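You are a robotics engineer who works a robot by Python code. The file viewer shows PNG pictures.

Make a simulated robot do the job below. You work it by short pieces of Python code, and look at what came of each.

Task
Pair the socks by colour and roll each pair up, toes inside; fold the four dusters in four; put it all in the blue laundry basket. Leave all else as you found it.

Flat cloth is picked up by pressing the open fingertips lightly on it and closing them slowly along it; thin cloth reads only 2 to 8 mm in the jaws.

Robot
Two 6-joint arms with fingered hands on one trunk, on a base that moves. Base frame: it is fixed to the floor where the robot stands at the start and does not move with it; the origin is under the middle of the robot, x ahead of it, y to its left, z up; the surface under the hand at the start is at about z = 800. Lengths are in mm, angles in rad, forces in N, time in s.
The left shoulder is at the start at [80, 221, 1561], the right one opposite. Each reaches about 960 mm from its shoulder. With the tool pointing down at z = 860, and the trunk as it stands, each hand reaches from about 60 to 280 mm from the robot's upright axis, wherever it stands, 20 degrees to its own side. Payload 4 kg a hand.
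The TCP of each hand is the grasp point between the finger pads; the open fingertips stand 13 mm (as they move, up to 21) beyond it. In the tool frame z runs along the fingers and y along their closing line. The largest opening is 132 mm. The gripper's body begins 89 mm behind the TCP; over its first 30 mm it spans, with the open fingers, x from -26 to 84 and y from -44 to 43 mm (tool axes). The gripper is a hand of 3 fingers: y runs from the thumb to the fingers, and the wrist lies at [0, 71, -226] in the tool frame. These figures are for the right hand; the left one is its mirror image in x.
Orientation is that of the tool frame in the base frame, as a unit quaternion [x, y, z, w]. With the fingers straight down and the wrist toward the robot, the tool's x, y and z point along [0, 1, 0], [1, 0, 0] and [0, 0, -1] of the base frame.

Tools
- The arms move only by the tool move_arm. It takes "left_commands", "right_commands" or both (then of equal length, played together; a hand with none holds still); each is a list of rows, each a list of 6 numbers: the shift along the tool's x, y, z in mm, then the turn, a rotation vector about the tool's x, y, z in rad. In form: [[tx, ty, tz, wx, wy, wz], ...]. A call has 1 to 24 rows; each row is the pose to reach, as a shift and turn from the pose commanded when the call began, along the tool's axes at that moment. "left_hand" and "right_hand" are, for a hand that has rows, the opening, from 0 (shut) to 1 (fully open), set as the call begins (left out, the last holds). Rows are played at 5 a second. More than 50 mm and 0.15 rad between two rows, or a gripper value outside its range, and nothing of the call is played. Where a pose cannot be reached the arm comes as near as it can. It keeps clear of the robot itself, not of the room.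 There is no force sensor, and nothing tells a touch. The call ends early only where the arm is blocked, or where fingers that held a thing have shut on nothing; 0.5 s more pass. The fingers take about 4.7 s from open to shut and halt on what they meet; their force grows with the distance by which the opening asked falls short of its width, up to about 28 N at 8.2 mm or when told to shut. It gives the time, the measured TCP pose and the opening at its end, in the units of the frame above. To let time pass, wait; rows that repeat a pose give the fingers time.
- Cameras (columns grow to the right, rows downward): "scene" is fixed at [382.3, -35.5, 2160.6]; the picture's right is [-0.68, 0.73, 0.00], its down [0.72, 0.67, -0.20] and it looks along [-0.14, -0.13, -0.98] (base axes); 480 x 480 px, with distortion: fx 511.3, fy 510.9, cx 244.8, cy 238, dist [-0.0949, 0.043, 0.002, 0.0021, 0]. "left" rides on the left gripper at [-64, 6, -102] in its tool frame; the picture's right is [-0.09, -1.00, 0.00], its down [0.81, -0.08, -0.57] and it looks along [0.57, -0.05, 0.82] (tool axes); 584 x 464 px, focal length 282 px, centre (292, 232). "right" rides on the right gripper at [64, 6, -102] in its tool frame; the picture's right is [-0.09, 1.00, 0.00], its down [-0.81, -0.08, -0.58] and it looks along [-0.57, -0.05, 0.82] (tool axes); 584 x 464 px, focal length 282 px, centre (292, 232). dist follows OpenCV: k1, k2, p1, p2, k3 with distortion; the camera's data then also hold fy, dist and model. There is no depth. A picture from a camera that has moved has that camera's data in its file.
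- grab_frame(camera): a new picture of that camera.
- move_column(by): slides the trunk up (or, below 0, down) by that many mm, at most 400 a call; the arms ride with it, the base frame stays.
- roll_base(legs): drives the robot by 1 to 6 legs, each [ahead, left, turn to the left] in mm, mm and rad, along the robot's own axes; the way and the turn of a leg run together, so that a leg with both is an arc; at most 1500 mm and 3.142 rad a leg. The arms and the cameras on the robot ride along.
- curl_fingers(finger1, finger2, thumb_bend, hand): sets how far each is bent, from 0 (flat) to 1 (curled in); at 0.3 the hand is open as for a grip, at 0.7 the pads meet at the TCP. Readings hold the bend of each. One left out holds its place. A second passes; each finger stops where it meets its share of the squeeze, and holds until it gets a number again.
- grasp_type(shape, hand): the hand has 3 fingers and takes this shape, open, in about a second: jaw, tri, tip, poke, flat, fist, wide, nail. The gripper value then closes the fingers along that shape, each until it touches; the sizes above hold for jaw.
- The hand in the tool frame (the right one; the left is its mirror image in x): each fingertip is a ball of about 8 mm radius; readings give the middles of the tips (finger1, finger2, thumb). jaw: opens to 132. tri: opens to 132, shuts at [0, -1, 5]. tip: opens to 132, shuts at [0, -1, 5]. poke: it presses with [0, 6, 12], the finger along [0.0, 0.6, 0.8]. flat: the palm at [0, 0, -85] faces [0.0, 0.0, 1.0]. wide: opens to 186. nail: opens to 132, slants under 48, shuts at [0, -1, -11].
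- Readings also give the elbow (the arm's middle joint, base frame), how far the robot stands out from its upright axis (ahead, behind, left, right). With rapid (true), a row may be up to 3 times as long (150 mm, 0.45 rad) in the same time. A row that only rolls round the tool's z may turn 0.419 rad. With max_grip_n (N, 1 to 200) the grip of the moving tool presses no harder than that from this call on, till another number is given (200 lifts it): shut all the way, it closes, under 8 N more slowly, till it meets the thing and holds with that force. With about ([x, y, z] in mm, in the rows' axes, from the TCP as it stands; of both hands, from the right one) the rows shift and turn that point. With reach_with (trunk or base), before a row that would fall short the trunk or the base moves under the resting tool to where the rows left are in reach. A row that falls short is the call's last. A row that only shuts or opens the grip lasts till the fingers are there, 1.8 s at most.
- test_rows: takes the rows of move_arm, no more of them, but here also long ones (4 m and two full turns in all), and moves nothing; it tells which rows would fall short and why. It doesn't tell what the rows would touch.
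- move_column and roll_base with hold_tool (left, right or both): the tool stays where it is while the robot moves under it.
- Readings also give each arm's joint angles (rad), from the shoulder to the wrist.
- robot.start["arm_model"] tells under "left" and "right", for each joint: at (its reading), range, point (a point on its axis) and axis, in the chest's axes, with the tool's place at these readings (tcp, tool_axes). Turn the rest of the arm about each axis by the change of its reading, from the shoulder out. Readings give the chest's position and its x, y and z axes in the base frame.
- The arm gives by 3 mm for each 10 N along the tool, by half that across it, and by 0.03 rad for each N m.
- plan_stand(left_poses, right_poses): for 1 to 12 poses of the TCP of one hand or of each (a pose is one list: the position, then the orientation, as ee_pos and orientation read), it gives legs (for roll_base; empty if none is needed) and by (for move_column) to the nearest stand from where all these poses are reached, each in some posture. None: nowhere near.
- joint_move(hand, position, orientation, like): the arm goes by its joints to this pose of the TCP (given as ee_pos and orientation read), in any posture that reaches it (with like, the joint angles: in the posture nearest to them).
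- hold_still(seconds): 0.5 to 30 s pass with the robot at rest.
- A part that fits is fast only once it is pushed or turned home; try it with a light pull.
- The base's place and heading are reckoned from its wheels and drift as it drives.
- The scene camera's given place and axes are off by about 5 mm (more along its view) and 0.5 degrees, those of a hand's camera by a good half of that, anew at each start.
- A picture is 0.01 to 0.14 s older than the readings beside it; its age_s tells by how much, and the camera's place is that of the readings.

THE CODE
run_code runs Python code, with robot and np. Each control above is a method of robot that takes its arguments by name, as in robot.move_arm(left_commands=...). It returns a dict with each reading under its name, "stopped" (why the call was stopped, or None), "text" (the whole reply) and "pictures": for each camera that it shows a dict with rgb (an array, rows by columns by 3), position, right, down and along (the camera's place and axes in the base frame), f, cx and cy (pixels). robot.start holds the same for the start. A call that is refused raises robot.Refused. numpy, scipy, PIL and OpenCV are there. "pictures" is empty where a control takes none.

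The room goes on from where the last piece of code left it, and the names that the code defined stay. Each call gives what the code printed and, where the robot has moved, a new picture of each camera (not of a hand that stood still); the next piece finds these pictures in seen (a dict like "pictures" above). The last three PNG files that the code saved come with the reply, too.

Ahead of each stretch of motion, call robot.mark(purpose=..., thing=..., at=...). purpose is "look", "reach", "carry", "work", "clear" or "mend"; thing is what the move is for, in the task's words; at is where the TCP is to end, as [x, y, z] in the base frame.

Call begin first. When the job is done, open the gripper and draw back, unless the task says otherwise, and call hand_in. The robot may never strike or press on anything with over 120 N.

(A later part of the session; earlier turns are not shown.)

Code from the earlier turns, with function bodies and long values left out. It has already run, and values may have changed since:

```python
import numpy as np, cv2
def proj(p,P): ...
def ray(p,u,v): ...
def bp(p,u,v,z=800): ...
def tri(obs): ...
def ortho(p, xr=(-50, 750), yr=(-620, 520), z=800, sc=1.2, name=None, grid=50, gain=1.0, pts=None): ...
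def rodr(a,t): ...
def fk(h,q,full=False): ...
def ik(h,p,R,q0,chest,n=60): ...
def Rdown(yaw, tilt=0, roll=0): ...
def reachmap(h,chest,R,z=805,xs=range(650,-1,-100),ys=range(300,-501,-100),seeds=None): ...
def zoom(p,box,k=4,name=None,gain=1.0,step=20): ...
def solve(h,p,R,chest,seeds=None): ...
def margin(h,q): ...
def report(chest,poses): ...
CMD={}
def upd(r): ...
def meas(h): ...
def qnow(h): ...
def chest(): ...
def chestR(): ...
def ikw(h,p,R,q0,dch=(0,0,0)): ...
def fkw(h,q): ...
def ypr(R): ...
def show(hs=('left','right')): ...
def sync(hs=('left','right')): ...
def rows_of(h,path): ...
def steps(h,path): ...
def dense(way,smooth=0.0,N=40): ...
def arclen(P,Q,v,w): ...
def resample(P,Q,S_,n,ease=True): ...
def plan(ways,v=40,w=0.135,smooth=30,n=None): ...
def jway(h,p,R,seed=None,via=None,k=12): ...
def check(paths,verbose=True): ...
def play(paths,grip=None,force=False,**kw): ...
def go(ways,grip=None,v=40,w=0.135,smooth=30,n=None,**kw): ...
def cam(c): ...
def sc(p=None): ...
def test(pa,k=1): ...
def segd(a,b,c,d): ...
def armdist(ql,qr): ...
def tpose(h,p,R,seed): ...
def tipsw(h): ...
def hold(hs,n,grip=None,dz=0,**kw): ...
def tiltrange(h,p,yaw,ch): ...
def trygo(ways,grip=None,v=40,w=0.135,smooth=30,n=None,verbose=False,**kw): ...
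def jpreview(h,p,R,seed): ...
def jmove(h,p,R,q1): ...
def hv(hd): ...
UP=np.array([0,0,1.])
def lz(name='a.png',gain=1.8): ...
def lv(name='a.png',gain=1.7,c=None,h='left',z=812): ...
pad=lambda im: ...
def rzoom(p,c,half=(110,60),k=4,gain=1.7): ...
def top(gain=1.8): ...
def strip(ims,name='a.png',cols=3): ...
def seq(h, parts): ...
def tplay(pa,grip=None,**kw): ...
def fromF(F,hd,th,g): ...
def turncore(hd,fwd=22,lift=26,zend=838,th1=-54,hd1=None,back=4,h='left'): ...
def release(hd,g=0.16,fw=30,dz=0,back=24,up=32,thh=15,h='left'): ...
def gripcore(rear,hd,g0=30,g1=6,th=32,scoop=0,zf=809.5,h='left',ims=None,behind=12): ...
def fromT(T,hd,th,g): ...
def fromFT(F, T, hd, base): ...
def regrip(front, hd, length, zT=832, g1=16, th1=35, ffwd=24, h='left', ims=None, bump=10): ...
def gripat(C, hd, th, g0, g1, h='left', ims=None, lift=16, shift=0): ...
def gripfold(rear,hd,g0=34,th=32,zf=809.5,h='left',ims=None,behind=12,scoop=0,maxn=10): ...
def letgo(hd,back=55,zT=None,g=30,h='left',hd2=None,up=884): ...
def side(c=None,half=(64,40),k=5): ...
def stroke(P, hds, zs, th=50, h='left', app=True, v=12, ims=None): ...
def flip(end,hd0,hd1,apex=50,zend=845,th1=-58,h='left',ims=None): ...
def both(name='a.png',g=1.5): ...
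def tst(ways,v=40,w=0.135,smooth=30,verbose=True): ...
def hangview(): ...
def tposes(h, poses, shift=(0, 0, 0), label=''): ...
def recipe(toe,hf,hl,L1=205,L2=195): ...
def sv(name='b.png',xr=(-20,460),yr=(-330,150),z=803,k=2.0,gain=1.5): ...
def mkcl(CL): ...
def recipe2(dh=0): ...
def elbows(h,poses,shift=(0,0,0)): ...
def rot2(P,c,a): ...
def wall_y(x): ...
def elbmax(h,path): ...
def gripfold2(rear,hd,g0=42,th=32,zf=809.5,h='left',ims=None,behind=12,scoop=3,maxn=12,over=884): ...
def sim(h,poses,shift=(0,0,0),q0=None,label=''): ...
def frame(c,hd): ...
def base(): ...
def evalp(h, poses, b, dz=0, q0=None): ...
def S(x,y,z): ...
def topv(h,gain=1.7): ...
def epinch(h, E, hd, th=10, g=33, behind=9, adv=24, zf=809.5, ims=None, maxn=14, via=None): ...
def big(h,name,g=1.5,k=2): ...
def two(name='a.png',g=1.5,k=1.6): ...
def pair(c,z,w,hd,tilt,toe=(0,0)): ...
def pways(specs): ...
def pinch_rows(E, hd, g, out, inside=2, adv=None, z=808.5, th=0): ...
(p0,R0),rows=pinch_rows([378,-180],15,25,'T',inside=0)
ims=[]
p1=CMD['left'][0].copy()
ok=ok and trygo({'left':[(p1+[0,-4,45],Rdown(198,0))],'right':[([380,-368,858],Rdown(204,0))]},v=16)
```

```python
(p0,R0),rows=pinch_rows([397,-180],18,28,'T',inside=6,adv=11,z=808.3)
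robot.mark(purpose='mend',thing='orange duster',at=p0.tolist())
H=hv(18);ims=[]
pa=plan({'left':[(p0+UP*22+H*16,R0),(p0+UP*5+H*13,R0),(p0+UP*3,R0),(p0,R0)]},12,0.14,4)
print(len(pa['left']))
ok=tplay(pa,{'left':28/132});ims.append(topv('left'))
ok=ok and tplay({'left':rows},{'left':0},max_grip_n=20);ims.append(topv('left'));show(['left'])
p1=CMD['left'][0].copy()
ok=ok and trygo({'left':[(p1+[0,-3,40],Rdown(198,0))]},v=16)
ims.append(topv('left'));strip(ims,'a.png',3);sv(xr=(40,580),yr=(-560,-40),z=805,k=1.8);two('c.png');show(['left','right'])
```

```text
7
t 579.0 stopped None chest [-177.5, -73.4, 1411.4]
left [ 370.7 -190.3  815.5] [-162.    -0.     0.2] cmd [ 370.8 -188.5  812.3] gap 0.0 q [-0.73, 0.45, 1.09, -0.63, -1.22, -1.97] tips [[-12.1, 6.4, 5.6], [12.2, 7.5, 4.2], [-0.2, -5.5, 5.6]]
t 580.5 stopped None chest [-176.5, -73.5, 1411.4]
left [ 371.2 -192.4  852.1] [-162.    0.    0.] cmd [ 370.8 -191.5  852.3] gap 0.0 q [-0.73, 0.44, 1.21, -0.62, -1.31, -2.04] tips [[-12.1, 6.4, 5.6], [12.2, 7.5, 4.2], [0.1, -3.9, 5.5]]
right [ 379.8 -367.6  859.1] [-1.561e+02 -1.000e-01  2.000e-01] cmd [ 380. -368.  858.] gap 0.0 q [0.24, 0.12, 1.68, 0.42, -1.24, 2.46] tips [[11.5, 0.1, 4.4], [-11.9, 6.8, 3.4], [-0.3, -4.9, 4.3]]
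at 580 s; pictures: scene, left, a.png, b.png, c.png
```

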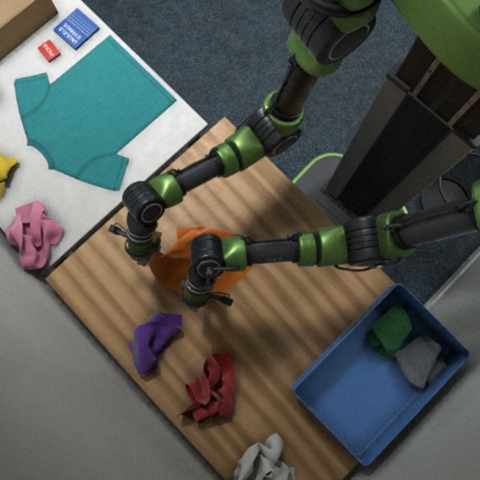

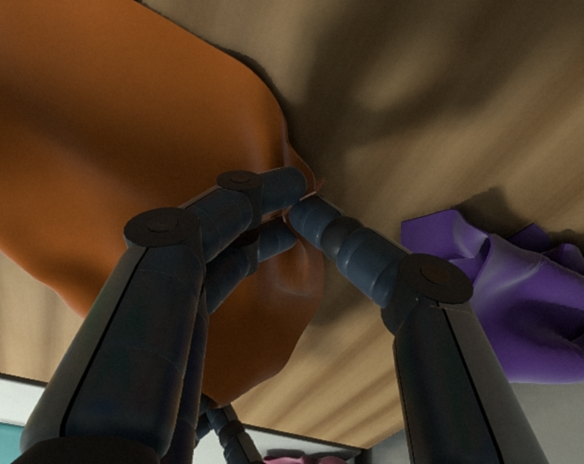

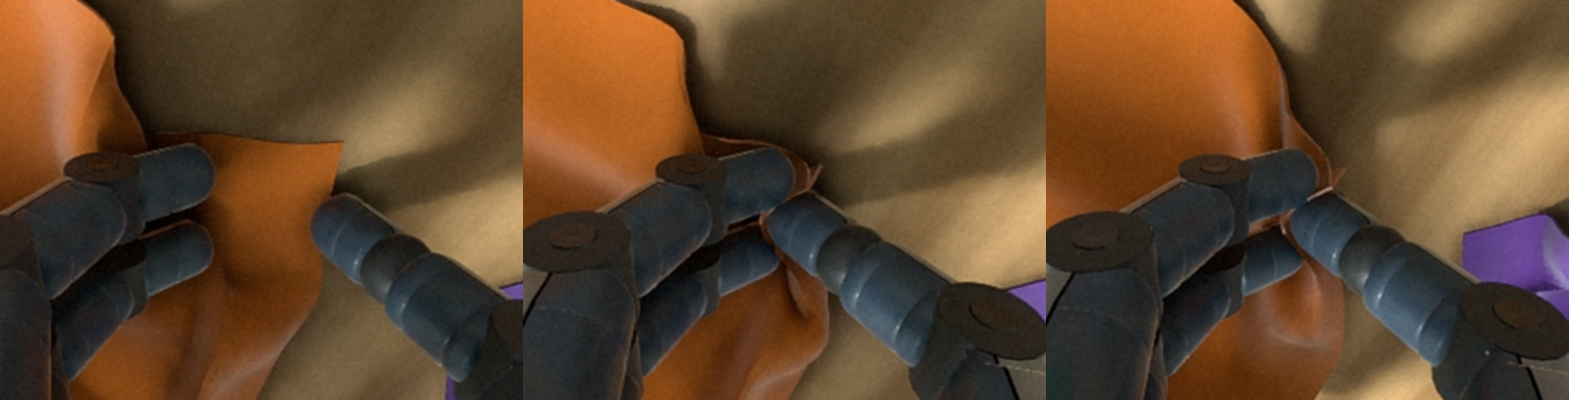

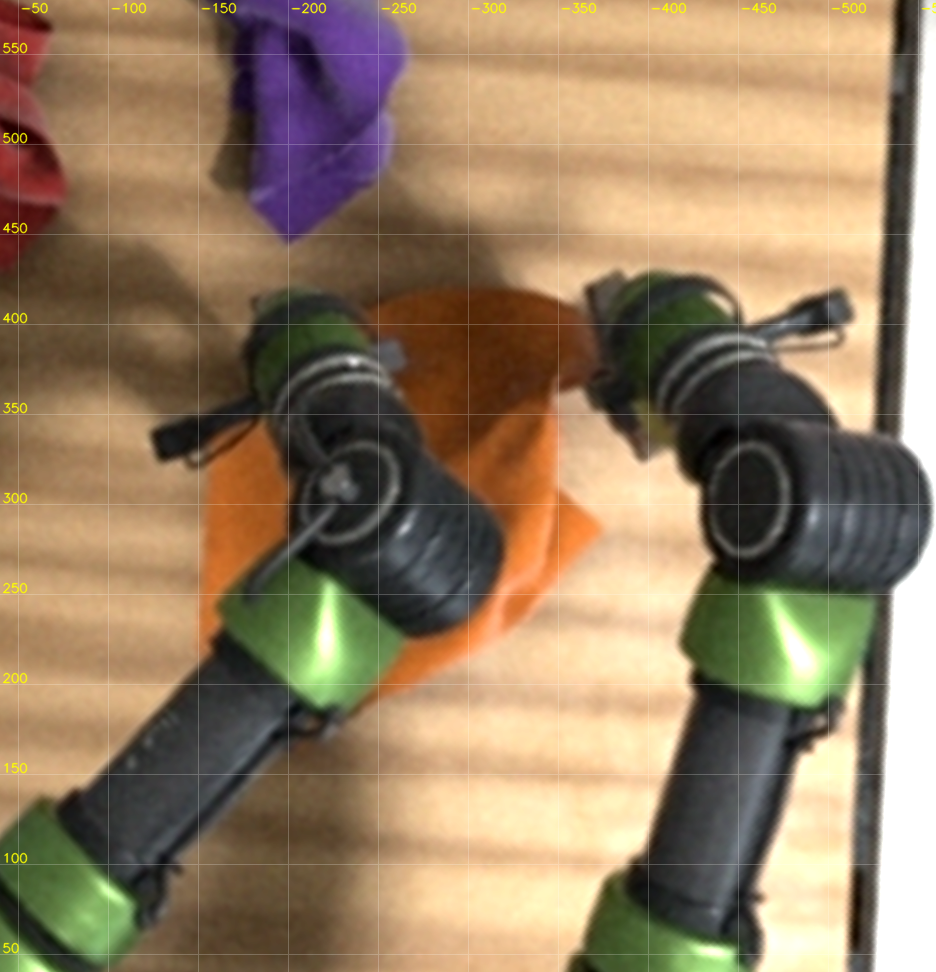

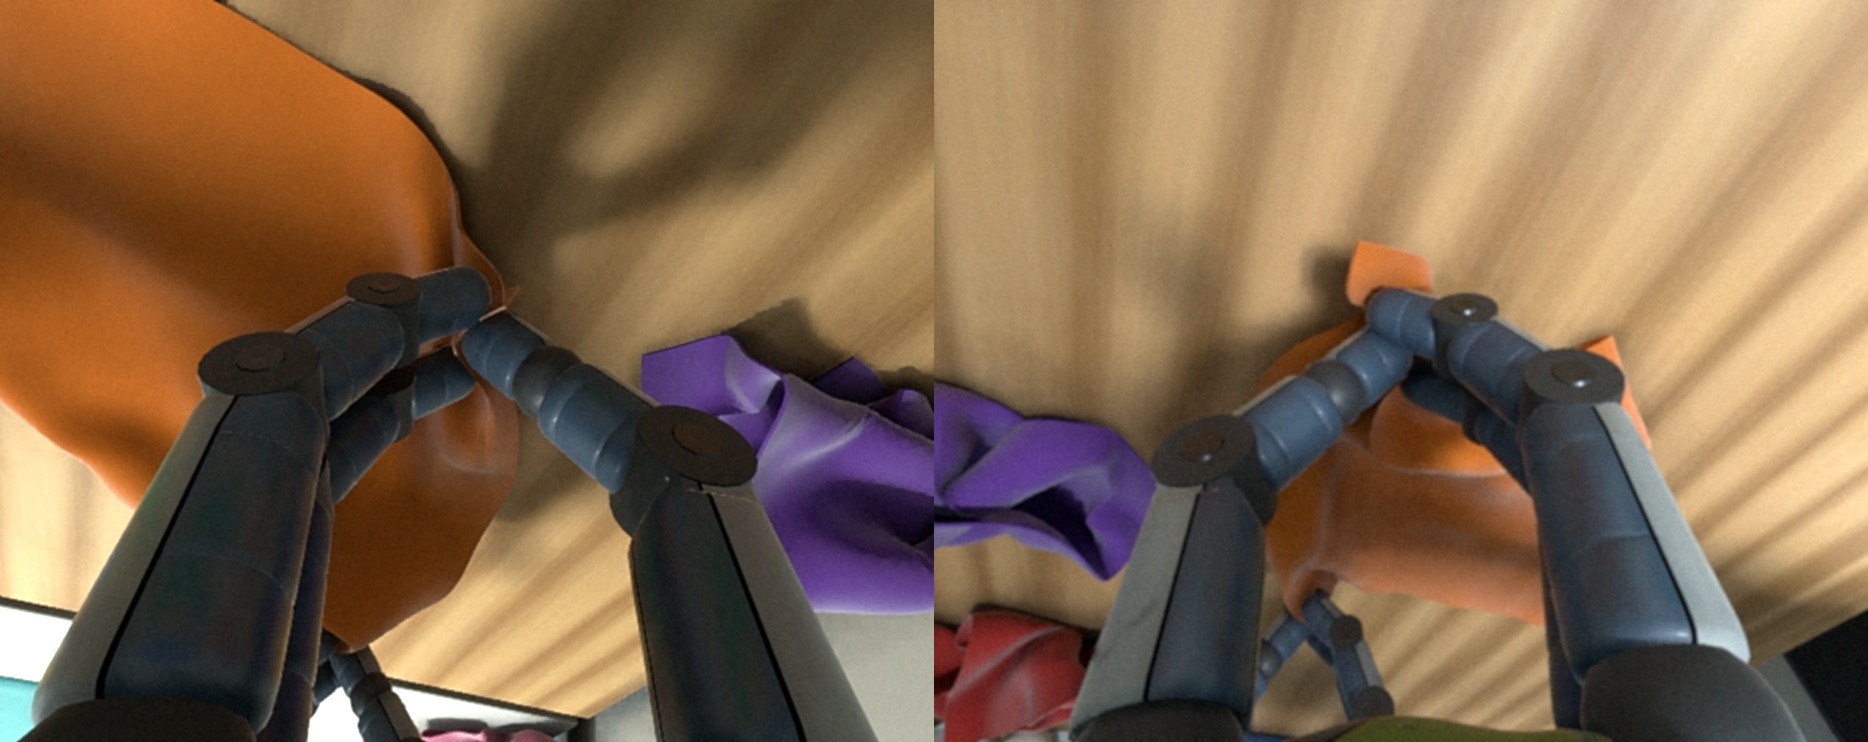

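```python
def wtest(W,v=28,w=0.135,smooth=30):
    pa=plan(W,v,w,smooth);check(pa,True)
    N=len(next(iter(pa.values())));k=-(-N//24);idx=list(range(N-1,-1,-k))[::-1]
    t=robot.test_rows(**{h+'_commands':rows_of(h,[pa[h][i] for i in idx]) for h in pa})['text']
    print('   ',[l[:220] for l in t.split('\n') if 'fingertips' not in l], elbmax('left',pa['left']) if 'left' in pa else '');return t.startswith('every')
Fm=frame([285,-285],22)
for a,t in ((-110,40),(-110,25),(-80,30),(-50,30)):
    print(a,t)
    wtest(pways([(Fm(40,0,0)[:2],950,195,16,12,(0,4)),(Fm(a,0,0)[:2],1075,205,22,t),(Fm(a+60,0,0)[:2],990,205,22,t-15),(Fm(125,0,0)[:2],835,205,22,-10)]))
```

```text
-110 40
left n 25 err 0.0@23 margin 0.15 dq 0.13 step 27 0.071 zmin 835 wrist xmax 334 ymax -155 zmin 1069 qend [-0.61, 0.42, 1.22, -0.44, -1.36, -2.11]
right n 25 err 0.3@0 margin 0.15 dq 0.16 step 25 0.068 zmin 835 wrist xmax 411 ymax -345 zmin 1069 qend [0.1, 0.37, 1.29, 0.25, -1.2, 2.62]
    ['every row is in reach'] (292, array([ -10.,   50., 1059.]))
-110 25
left n 25 err 0.0@23 margin 0.07 dq 0.13 step 27 0.068 zmin 835 wrist xmax 334 ymax -155 zmin 1069 qend [-0.61, 0.42, 1.22, -0.44, -1.36, -2.11]
right n 25 err 0.3@0 margin 0.11 dq 0.14 step 25 0.063 zmin 835 wrist xmax 411 ymax -345 zmin 1069 qend [0.1, 0.37, 1.29, 0.25, -1.2, 2.62]
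    ['every row is in reach'] (294, array([ -21.,   49., 1057.]))
-80 30
left n 23 err 0.0@21 margin 0.15 dq 0.14 step 27 0.069 zmin 835 wrist xmax 334 ymax -155 zmin 1069 qend [-0.61, 0.42, 1.22, -0.44, -1.36, -2.11]
right n 23 err 0.3@0 margin 0.15 dq 0.15 step 26 0.064 zmin 835 wrist xmax 411 ymax -345 zmin 1069 qend [0.1, 0.37, 1.29, 0.25, -1.2, 2.62]
    ['every row is in reach'] (294, array([ -21.,   49., 1057.]))
-50 30
left n 22 err 0.3@10 margin 0.19 dq 0.13 step 27 0.070 zmin 835 wrist xmax 334 ymax -155 zmin 1069 qend [-0.61, 0.42, 1.22, -0.44, -1.36, -2.11]
right n 22 err 0.3@0 margin 0.18 dq 0.15 step 25 0.074 zmin 835 wrist xmax 411 ymax -345 zmin 1069 qend [0.1, 0.37, 1.29, 0.25, -1.2, 2.62]
    ['every row is in reach'] (294, array([ -20.,   49., 1057.]))
at 580 s; pictures: scene
```

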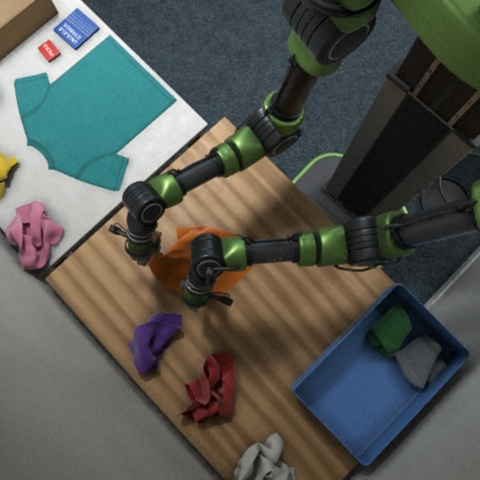

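```python
robot.mark(purpose='work',thing='orange duster',at=[145,-235,1080])
W=pways([(Fm(30,0,0)[:2],960,188,16,14,(0,4)),(Fm(-115,0,0)[:2],1082,200,22,38)])
ok=trygo(W,v=28,verbose=True);show(['left','right'])
two();sv(xr=(0,500),yr=(-560,-40),z=1000,k=1.8)
```

```text
left n 13 err 0.0@1 margin 0.11 dq 0.13 step 28 0.061 zmin 865 wrist xmax 287 ymax -214 zmin 1089 qend [-1.44, 0.31, 1.82, -1.52, -1.89, -2.1]
right n 13 err 0.3@0 margin 0.10 dq 0.11 step 24 0.057 zmin 871 wrist xmax 303 ymax -398 zmin 1095 qend [0.97, -0.24, 2.46, 1.28, -1.53, 2.25]
NOT PLAYED: ['left hand would fall short: row 12, 13 (row 12: the arm would meet the other arm; short by 3.0 mm and 0.0 rad; no clear posture reaches the last pose from here; it does with the base -100.0 mm ahead and 0.0 to the left; it does with the tool turned by [-0.384,', 'right hand would fall short: row 13 (row 13: the arm would meet the other arm; short by 5.0 mm and 0.017 rad; another posture of the arm reaches the last pose; with reach_with the robot looks for a place from which the rows are in reach)']
t 580.5 stopped None chest [-176.5, -73.5, 1411.4]
left [ 371.2 -192.4  852.1] [-162.    0.    0.] cmd [ 370.8 -191.5  852.3] gap 0.0 q [-0.73, 0.44, 1.21, -0.62, -1.31, -2.04] tips [[-12.1, 6.4, 5.6], [12.2, 7.5, 4.2], [0.1, -3.9, 5.5]]
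right [ 379.8 -367.6  859.1] [-1.561e+02 -1.000e-01  2.000e-01] cmd [ 380. -368.  858.] gap 0.0 q [0.24, 0.12, 1.68, 0.42, -1.24, 2.46] tips [[11.5, 0.1, 4.4], [-11.9, 6.8, 3.4], [-0.3, -4.9, 4.3]]
at 580 s; pictures: scene, a.png, b.png
```

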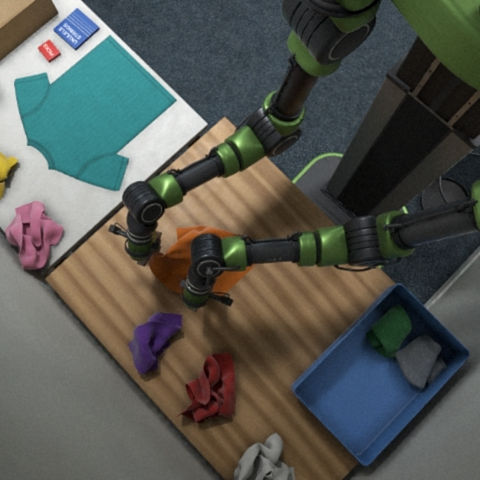

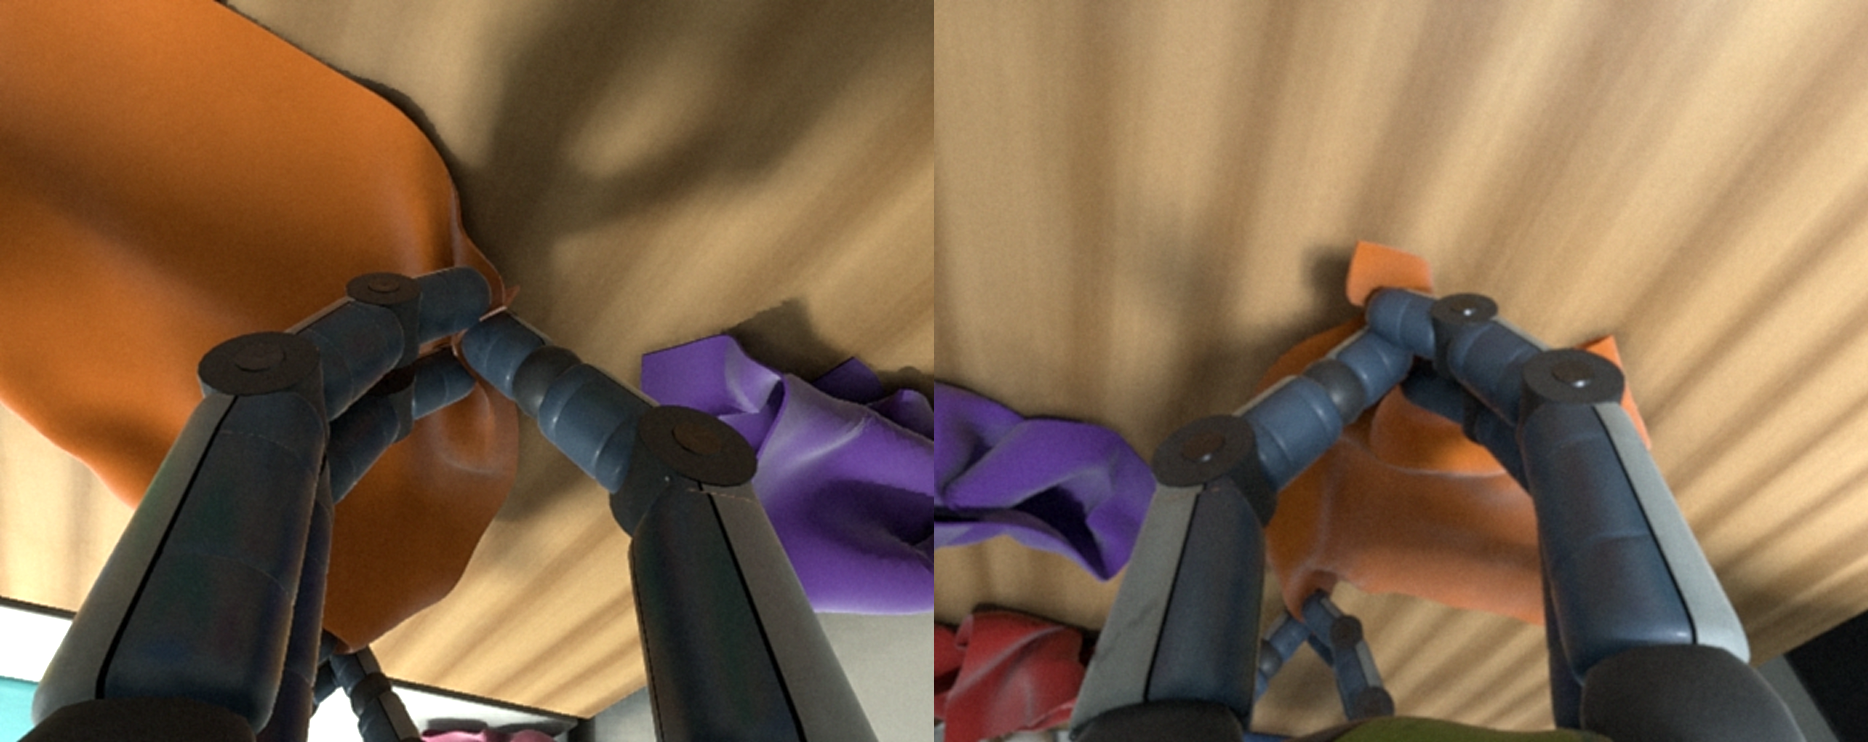

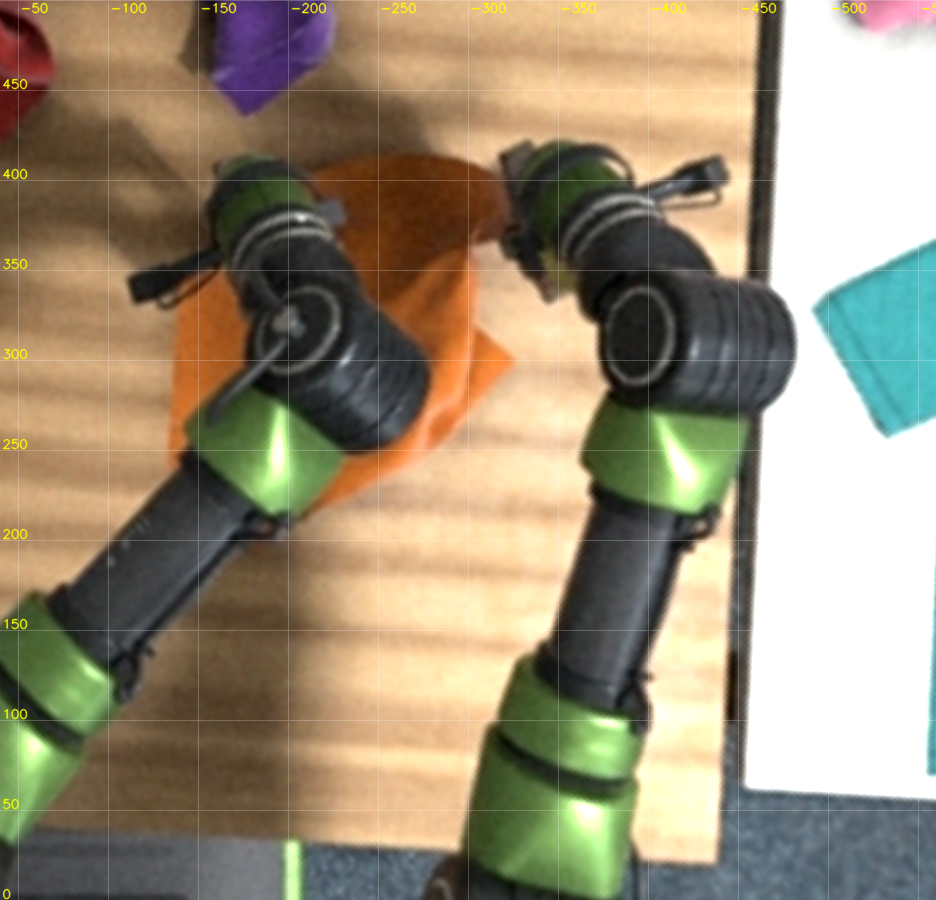

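```python
robot.mark(purpose='work',thing='orange duster',at=[160,-228,1080])
W=pways([(Fm(30,0,0)[:2],960,188,16,14,(-2,4)),(Fm(-95,0,0)[:2],1080,200,22,30,(-8,0))])
ok=trygo(W,v=28,verbose=True);show(['left','right'])
two();sv(xr=(0,500),yr=(-560,-40),z=1000,k=1.8)
```

```text
left n 13 err 0.3@12 margin 0.20 dq 0.13 step 26 0.049 zmin 865 wrist xmax 288 ymax -214 zmin 1088 qend [-1.36, 0.27, 1.96, -1.31, -1.81, -2.19]
right n 13 err 0.2@0 margin 0.09 dq 0.10 step 23 0.053 zmin 871 wrist xmax 304 ymax -398 zmin 1094 qend [0.81, -0.16, 2.48, 1.07, -1.55, 2.39]
t 583.7 stopped None chest [-178.3, -73.6, 1411.4]
left [ 159.4 -228.1 1079.9] [-166.3   29.8    0. ] cmd [ 159.5 -227.9 1080. ] gap 0.0 q [-1.36, 0.26, 1.98, -1.31, -1.81, -2.2] tips [[-12.1, 6.4, 5.6], [12.2, 7.2, 6.1], [0.1, -4.5, 3.6]]
right [ 234.3 -412.6 1081. ] [-157.6   30.1    0.4] cmd [ 234.4 -413.3 1080. ] gap 0.0 q [0.81, -0.16, 2.49, 1.07, -1.56, 2.39] tips [[11.5, 0.1, 4.4], [-11.9, 6.8, 3.4], [-0.3, -4.9, 4.3]]
at 585 s; pictures: scene, right, left, a.png, b.png
```

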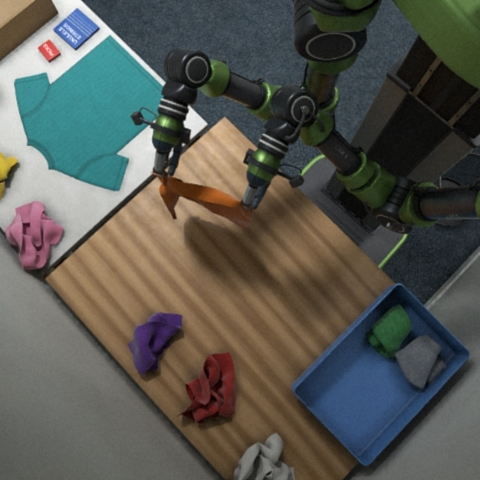

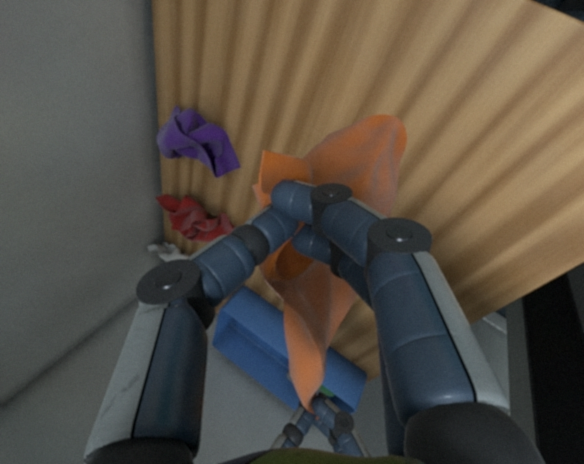

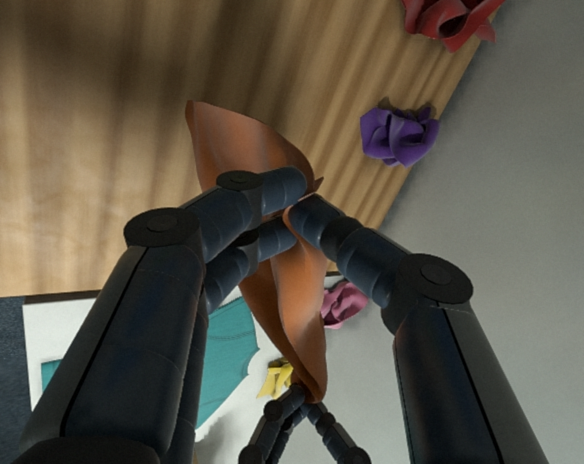

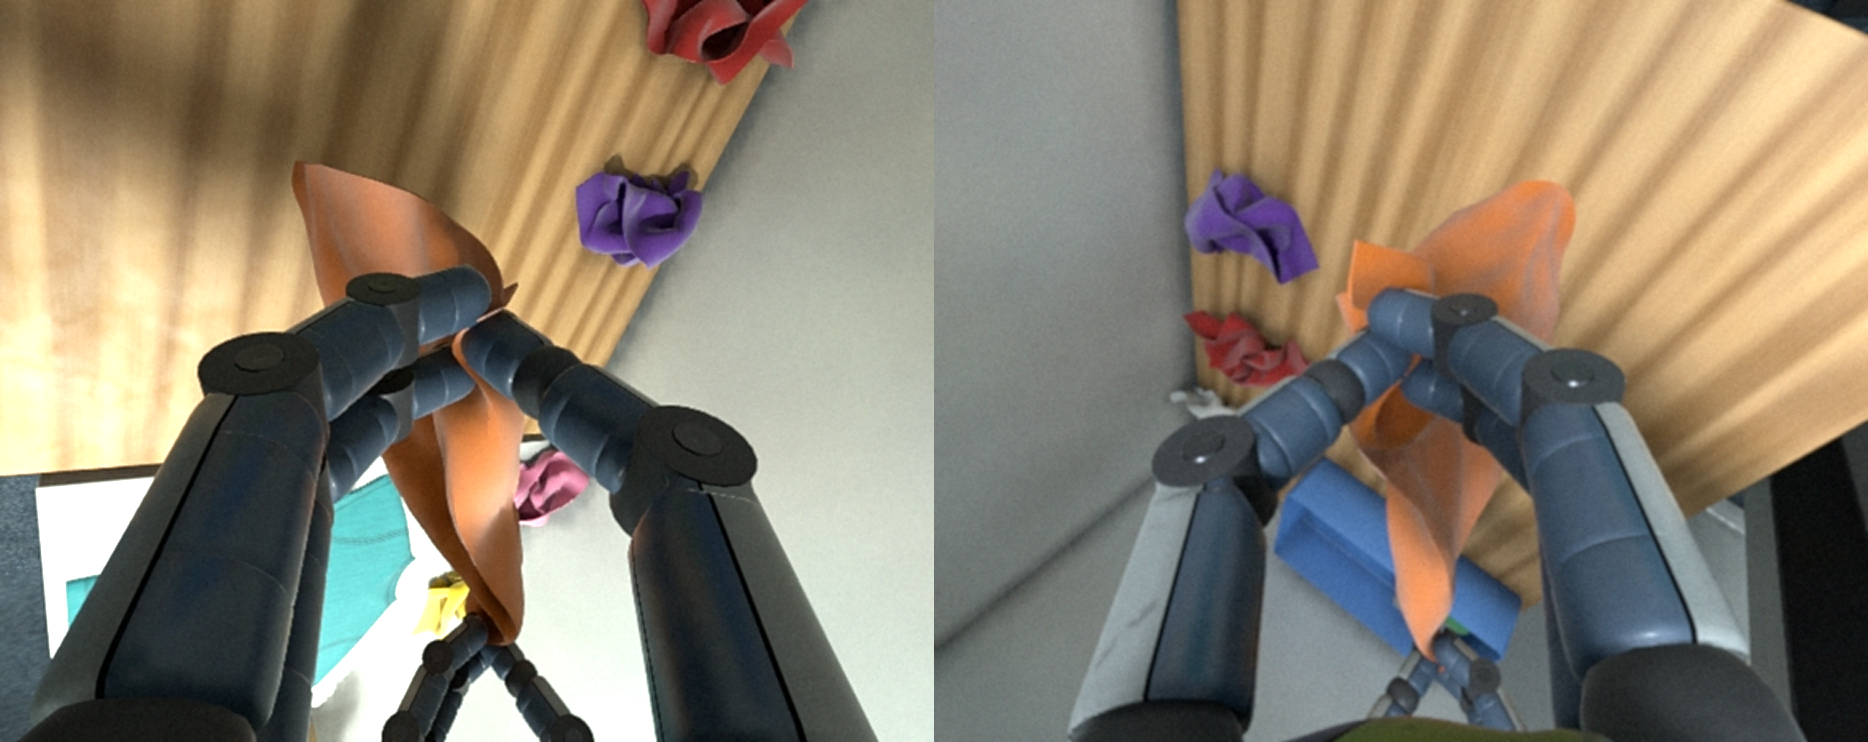

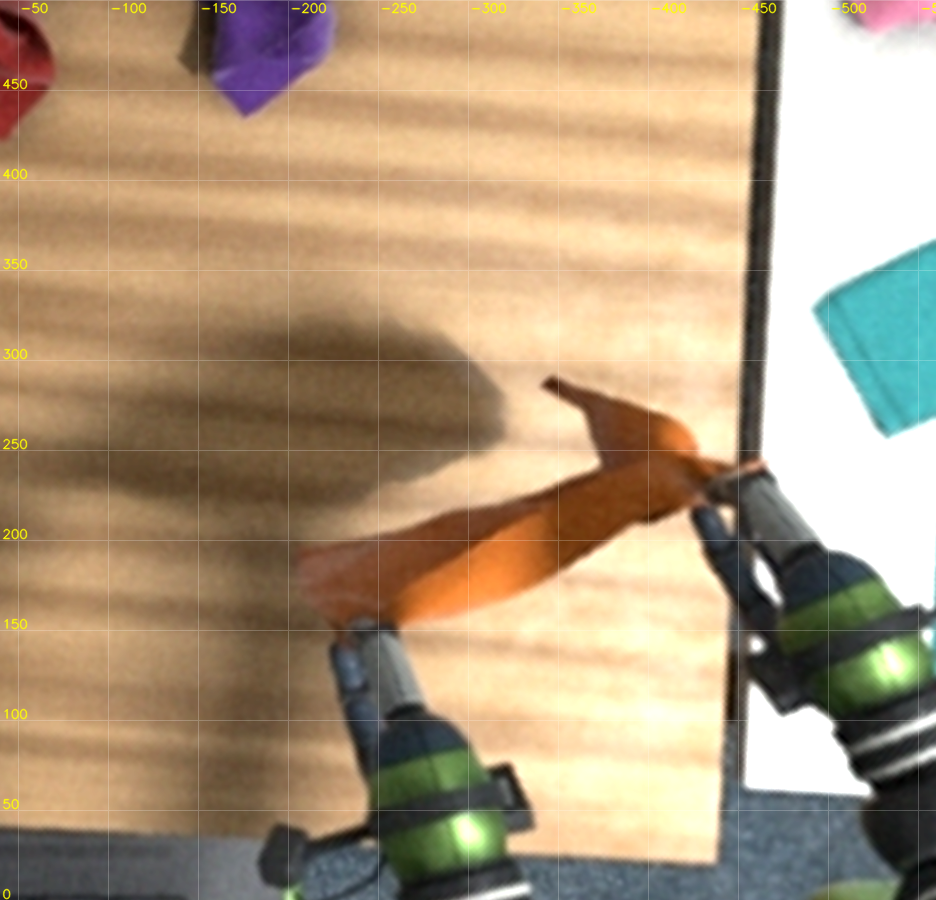

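```python
robot.mark(purpose='work',thing='orange duster',at=[240,-195,925])
W=pways([(Fm(0,0,0)[:2],1085,204,22,26,(-5,0)),(Fm(138,0,0)[:2],1078,207,22,22)])
ok=trygo(W,v=26,verbose=True)
ims=[cv2.resize(cam('left')['rgb'],(520,413)),cv2.resize(cam('right')['rgb'],(520,413))]
W=pways([(Fm(125,0,0)[:2],1045,207,22,22),(Fm(60,0,0)[:2],990,207,22,22),(Fm(-25,0,0)[:2],915,207,22,20)])
ok=ok and trygo(W,v=20,smooth=15,verbose=True)
two();sv(xr=(60,560),yr=(-560,-40),z=803,k=1.8);strip(ims,'c.png',2)
```

```text
left n 10 err 0.2@9 margin 0.22 dq 0.07 step 26 0.024 zmin 1078 wrist xmax 235 ymax -193 zmin 1243 qend [-0.79, 0.41, 1.81, -0.95, -1.59, -2.32]
right n 10 err 0.2@9 margin 0.11 dq 0.09 step 26 0.019 zmin 1078 wrist xmax 312 ymax -385 zmin 1243 qend [0.22, 0.29, 2.0, 0.54, -1.33, 2.69]
left n 13 err 0.2@0 margin 0.35 dq 0.04 step 19 0.006 zmin 915 wrist xmax 231 ymax -195 zmin 1103 qend [-1.13, 0.18, 1.66, -1.05, -1.65, -1.83]
right n 13 err 0.3@0 margin 0.33 dq 0.05 step 19 0.006 zmin 915 wrist xmax 308 ymax -387 zmin 1103 qend [0.51, -0.18, 2.05, 0.81, -1.2, 2.21]
at 592 s; pictures: scene, right, left, a.png, b.png, c.png
```

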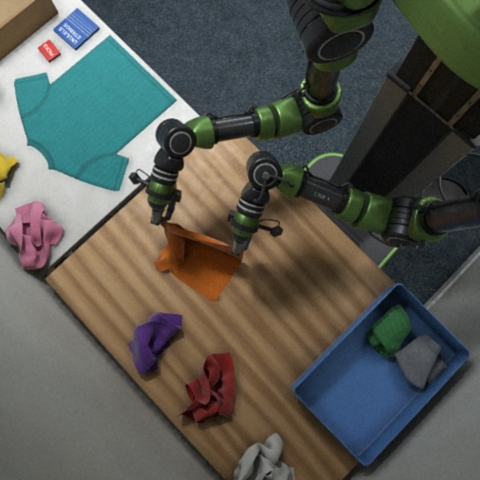

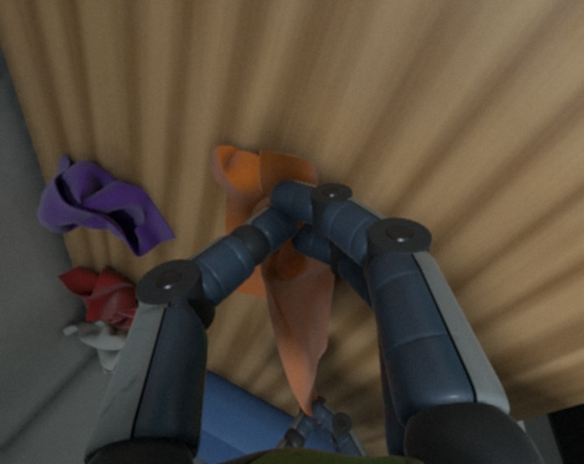

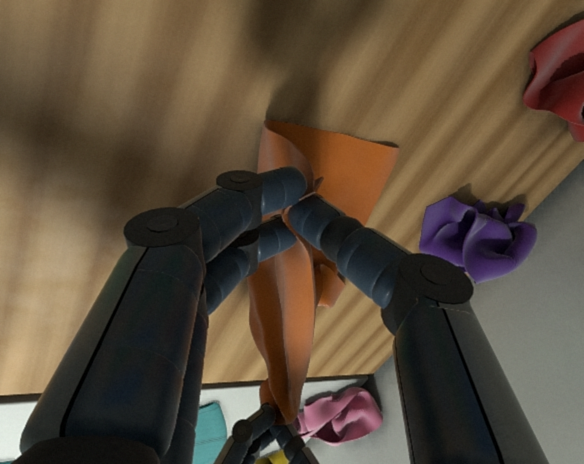

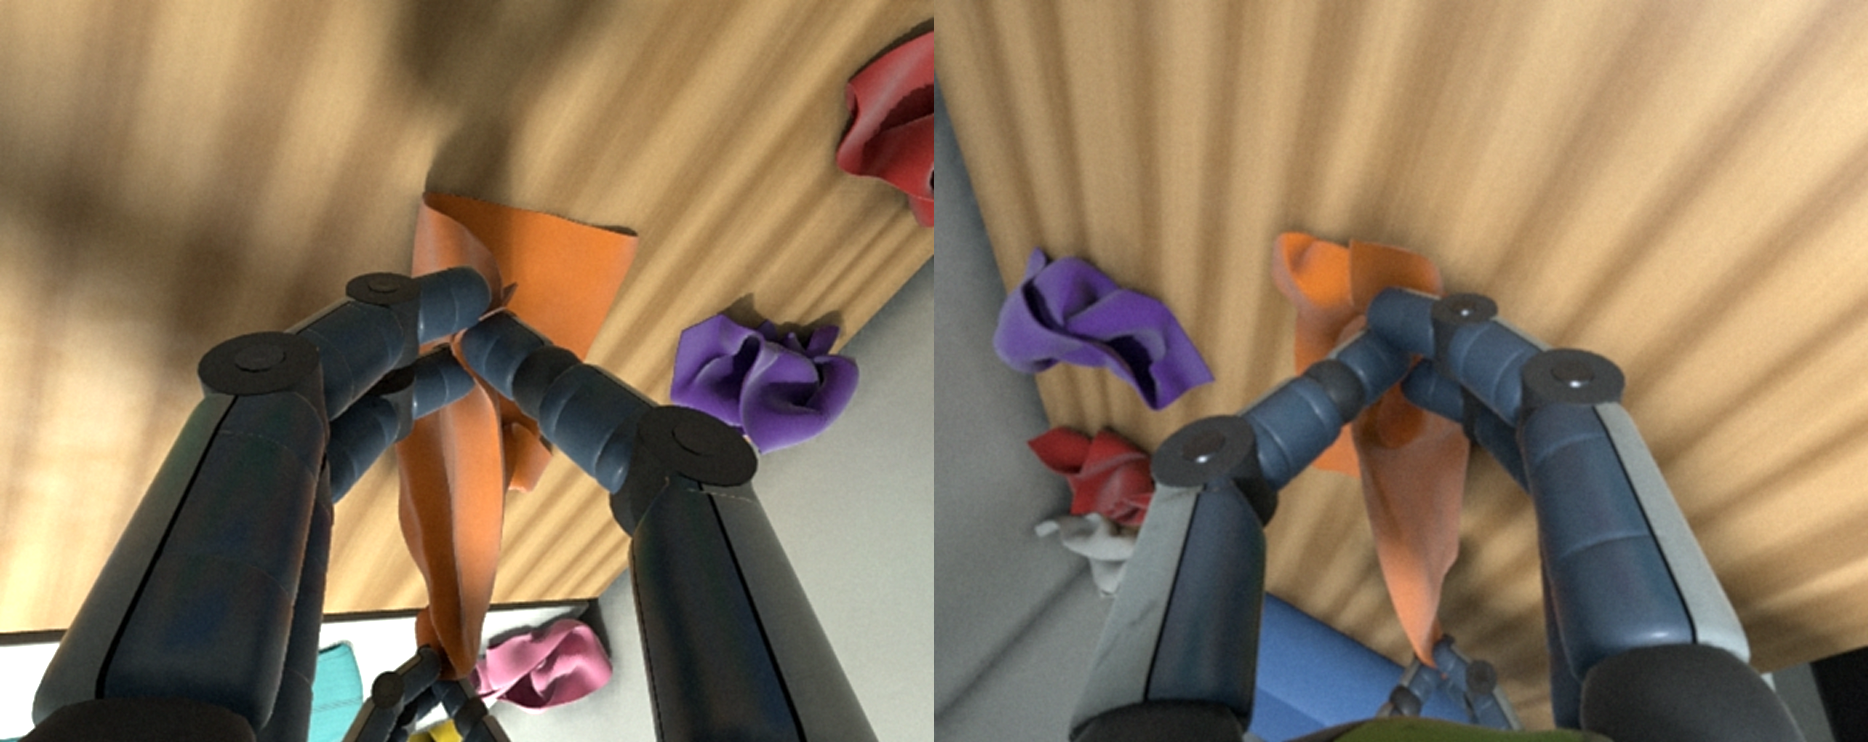

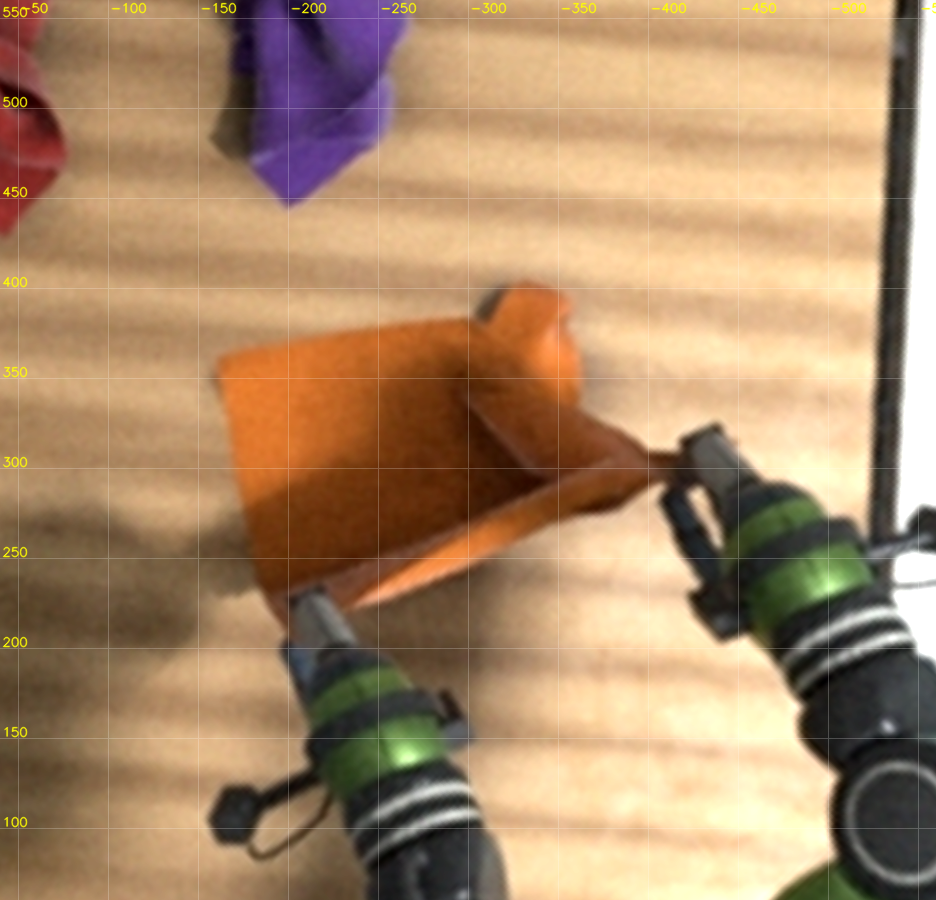

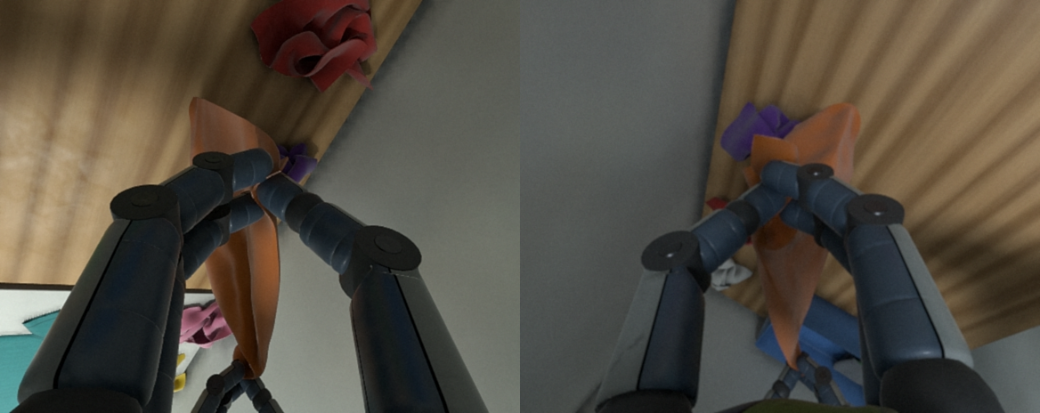

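```python
robot.mark(purpose='work',thing='orange duster',at=[125,-240,826])
W=pways([(Fm(-85,0,0)[:2],865,209,22,20),(Fm(-128,0,0)[:2],828,211,22,16)])
ok=trygo(W,v=20,smooth=15,verbose=True)
two();sv(xr=(60,560),yr=(-560,-40),z=803,k=1.8)
```

```text
left n 8 err 0.2@0 margin 0.30 dq 0.05 step 19 0.024 zmin 828 wrist xmax 82 ymax -255 zmin 1025 qend [-1.33, 0.18, 1.44, -0.98, -1.71, -1.53]
right n 8 err 0.3@0 margin 0.52 dq 0.06 step 19 0.024 zmin 828 wrist xmax 159 ymax -447 zmin 1025 qend [0.78, -0.31, 1.94, 0.92, -1.28, 1.85]
at 594 s; pictures: scene, right, left, a.png, b.png
```

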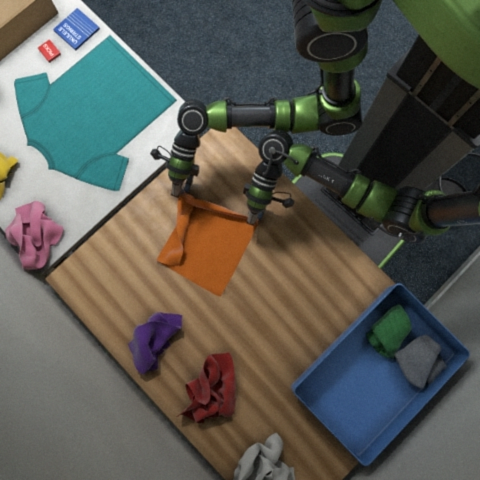

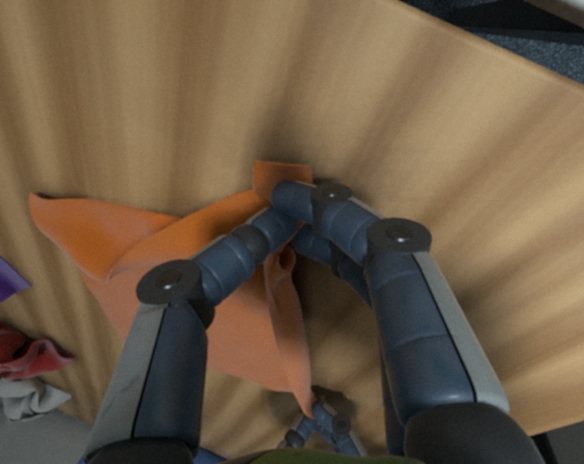

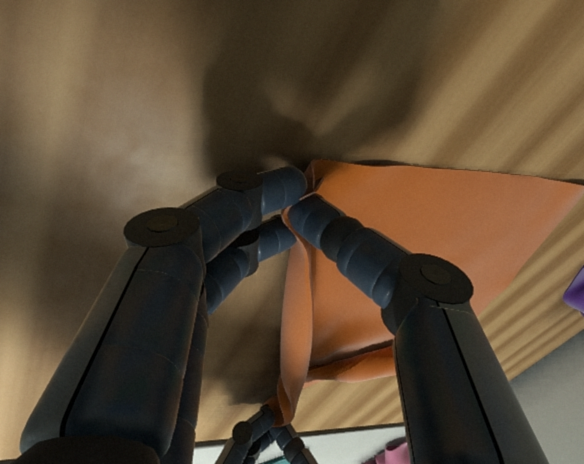

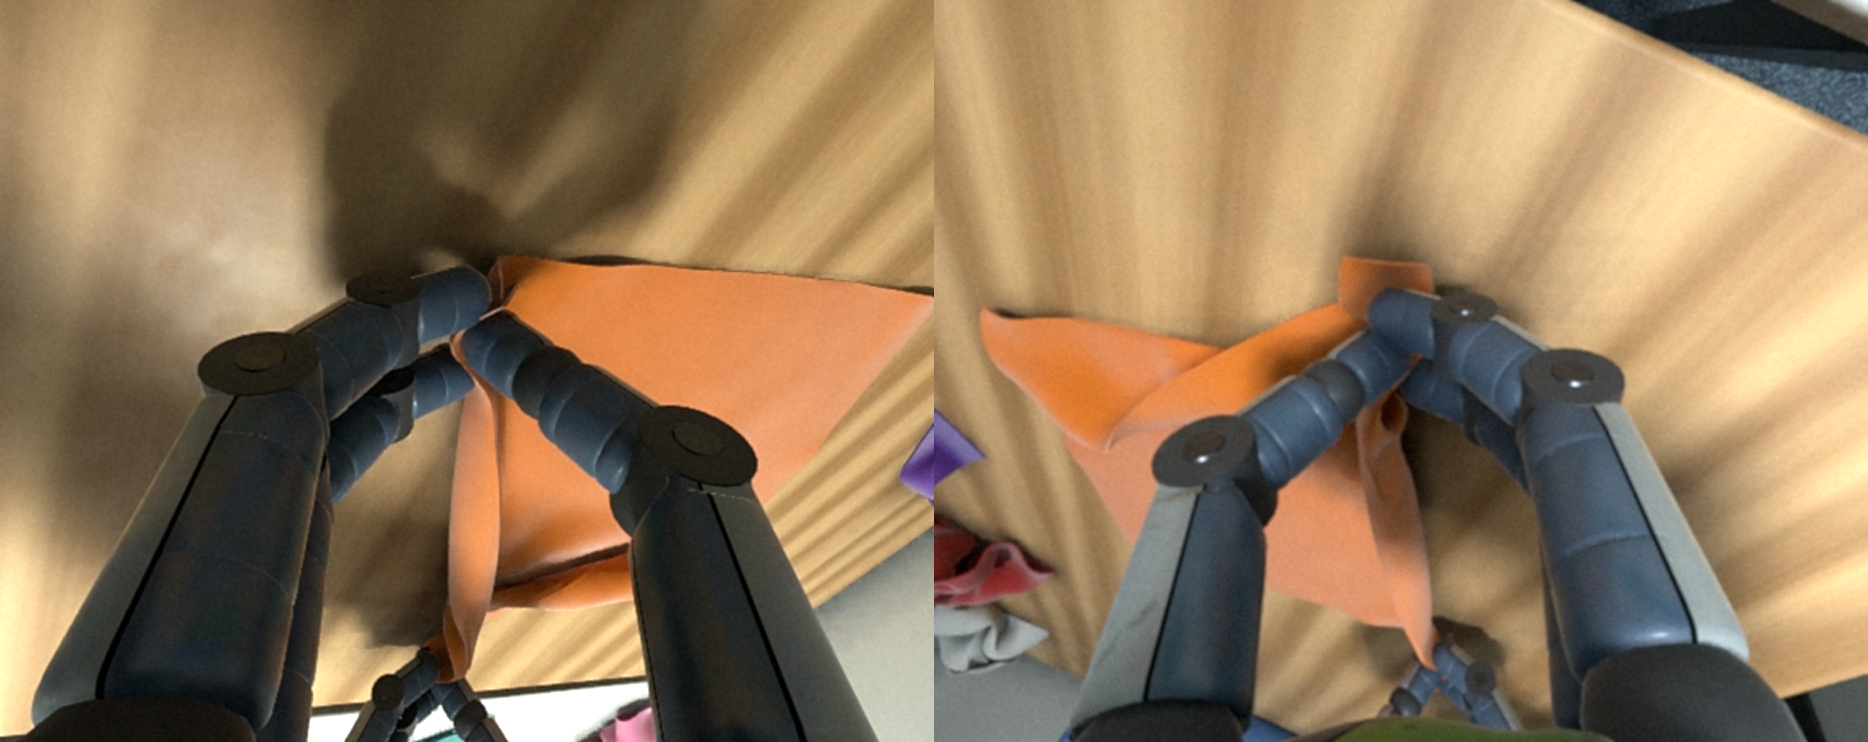

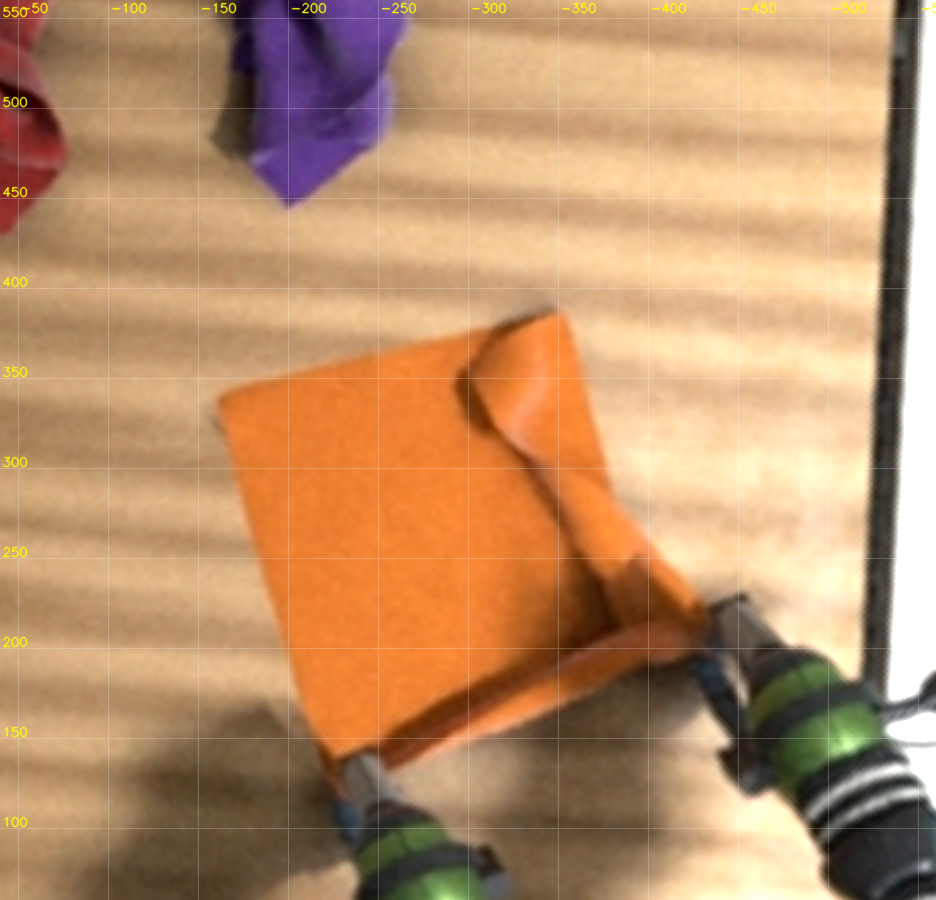

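```python
robot.mark(purpose='mend',thing='orange duster',at=[345,-318,875])
p=CMD['right'][0].copy();H=hv(22)
rows=[(p-H*d+UP*z,Rdown(202,t)) for d,z,t in ((3,-4,16),(7,-6,16),(10,-6,15),(12,-2,14),(13,10,12),(10,28,9))]
pa=seq('right',[('rows',rows),('way',[([260,-385,895],Rdown(225,3)),([338,-322,878],Rdown(262,0))],dict(v=26,w=0.14))])
ok=tplay({'right':pa},{'right':28/132})
lv('a.png',h='right',z=803,gain=1.5);big('right','c.png');sv(xr=(60,560),yr=(-560,-40),z=803,k=1.8)
```

```text
NOT PLAYED: ['right hand would fall short: row 6, 7, 8, 9, 10, 11, 12, 13, 14, 15 (row 6: the arm would meet the other arm; short by 13.0 mm and 0.035 rad; no clear posture reaches the last pose from here; it does with the base -71.0 mm ahead and 71.0 to the left; it does w']
at 594 s; pictures: scene, a.png, c.png, b.png
```

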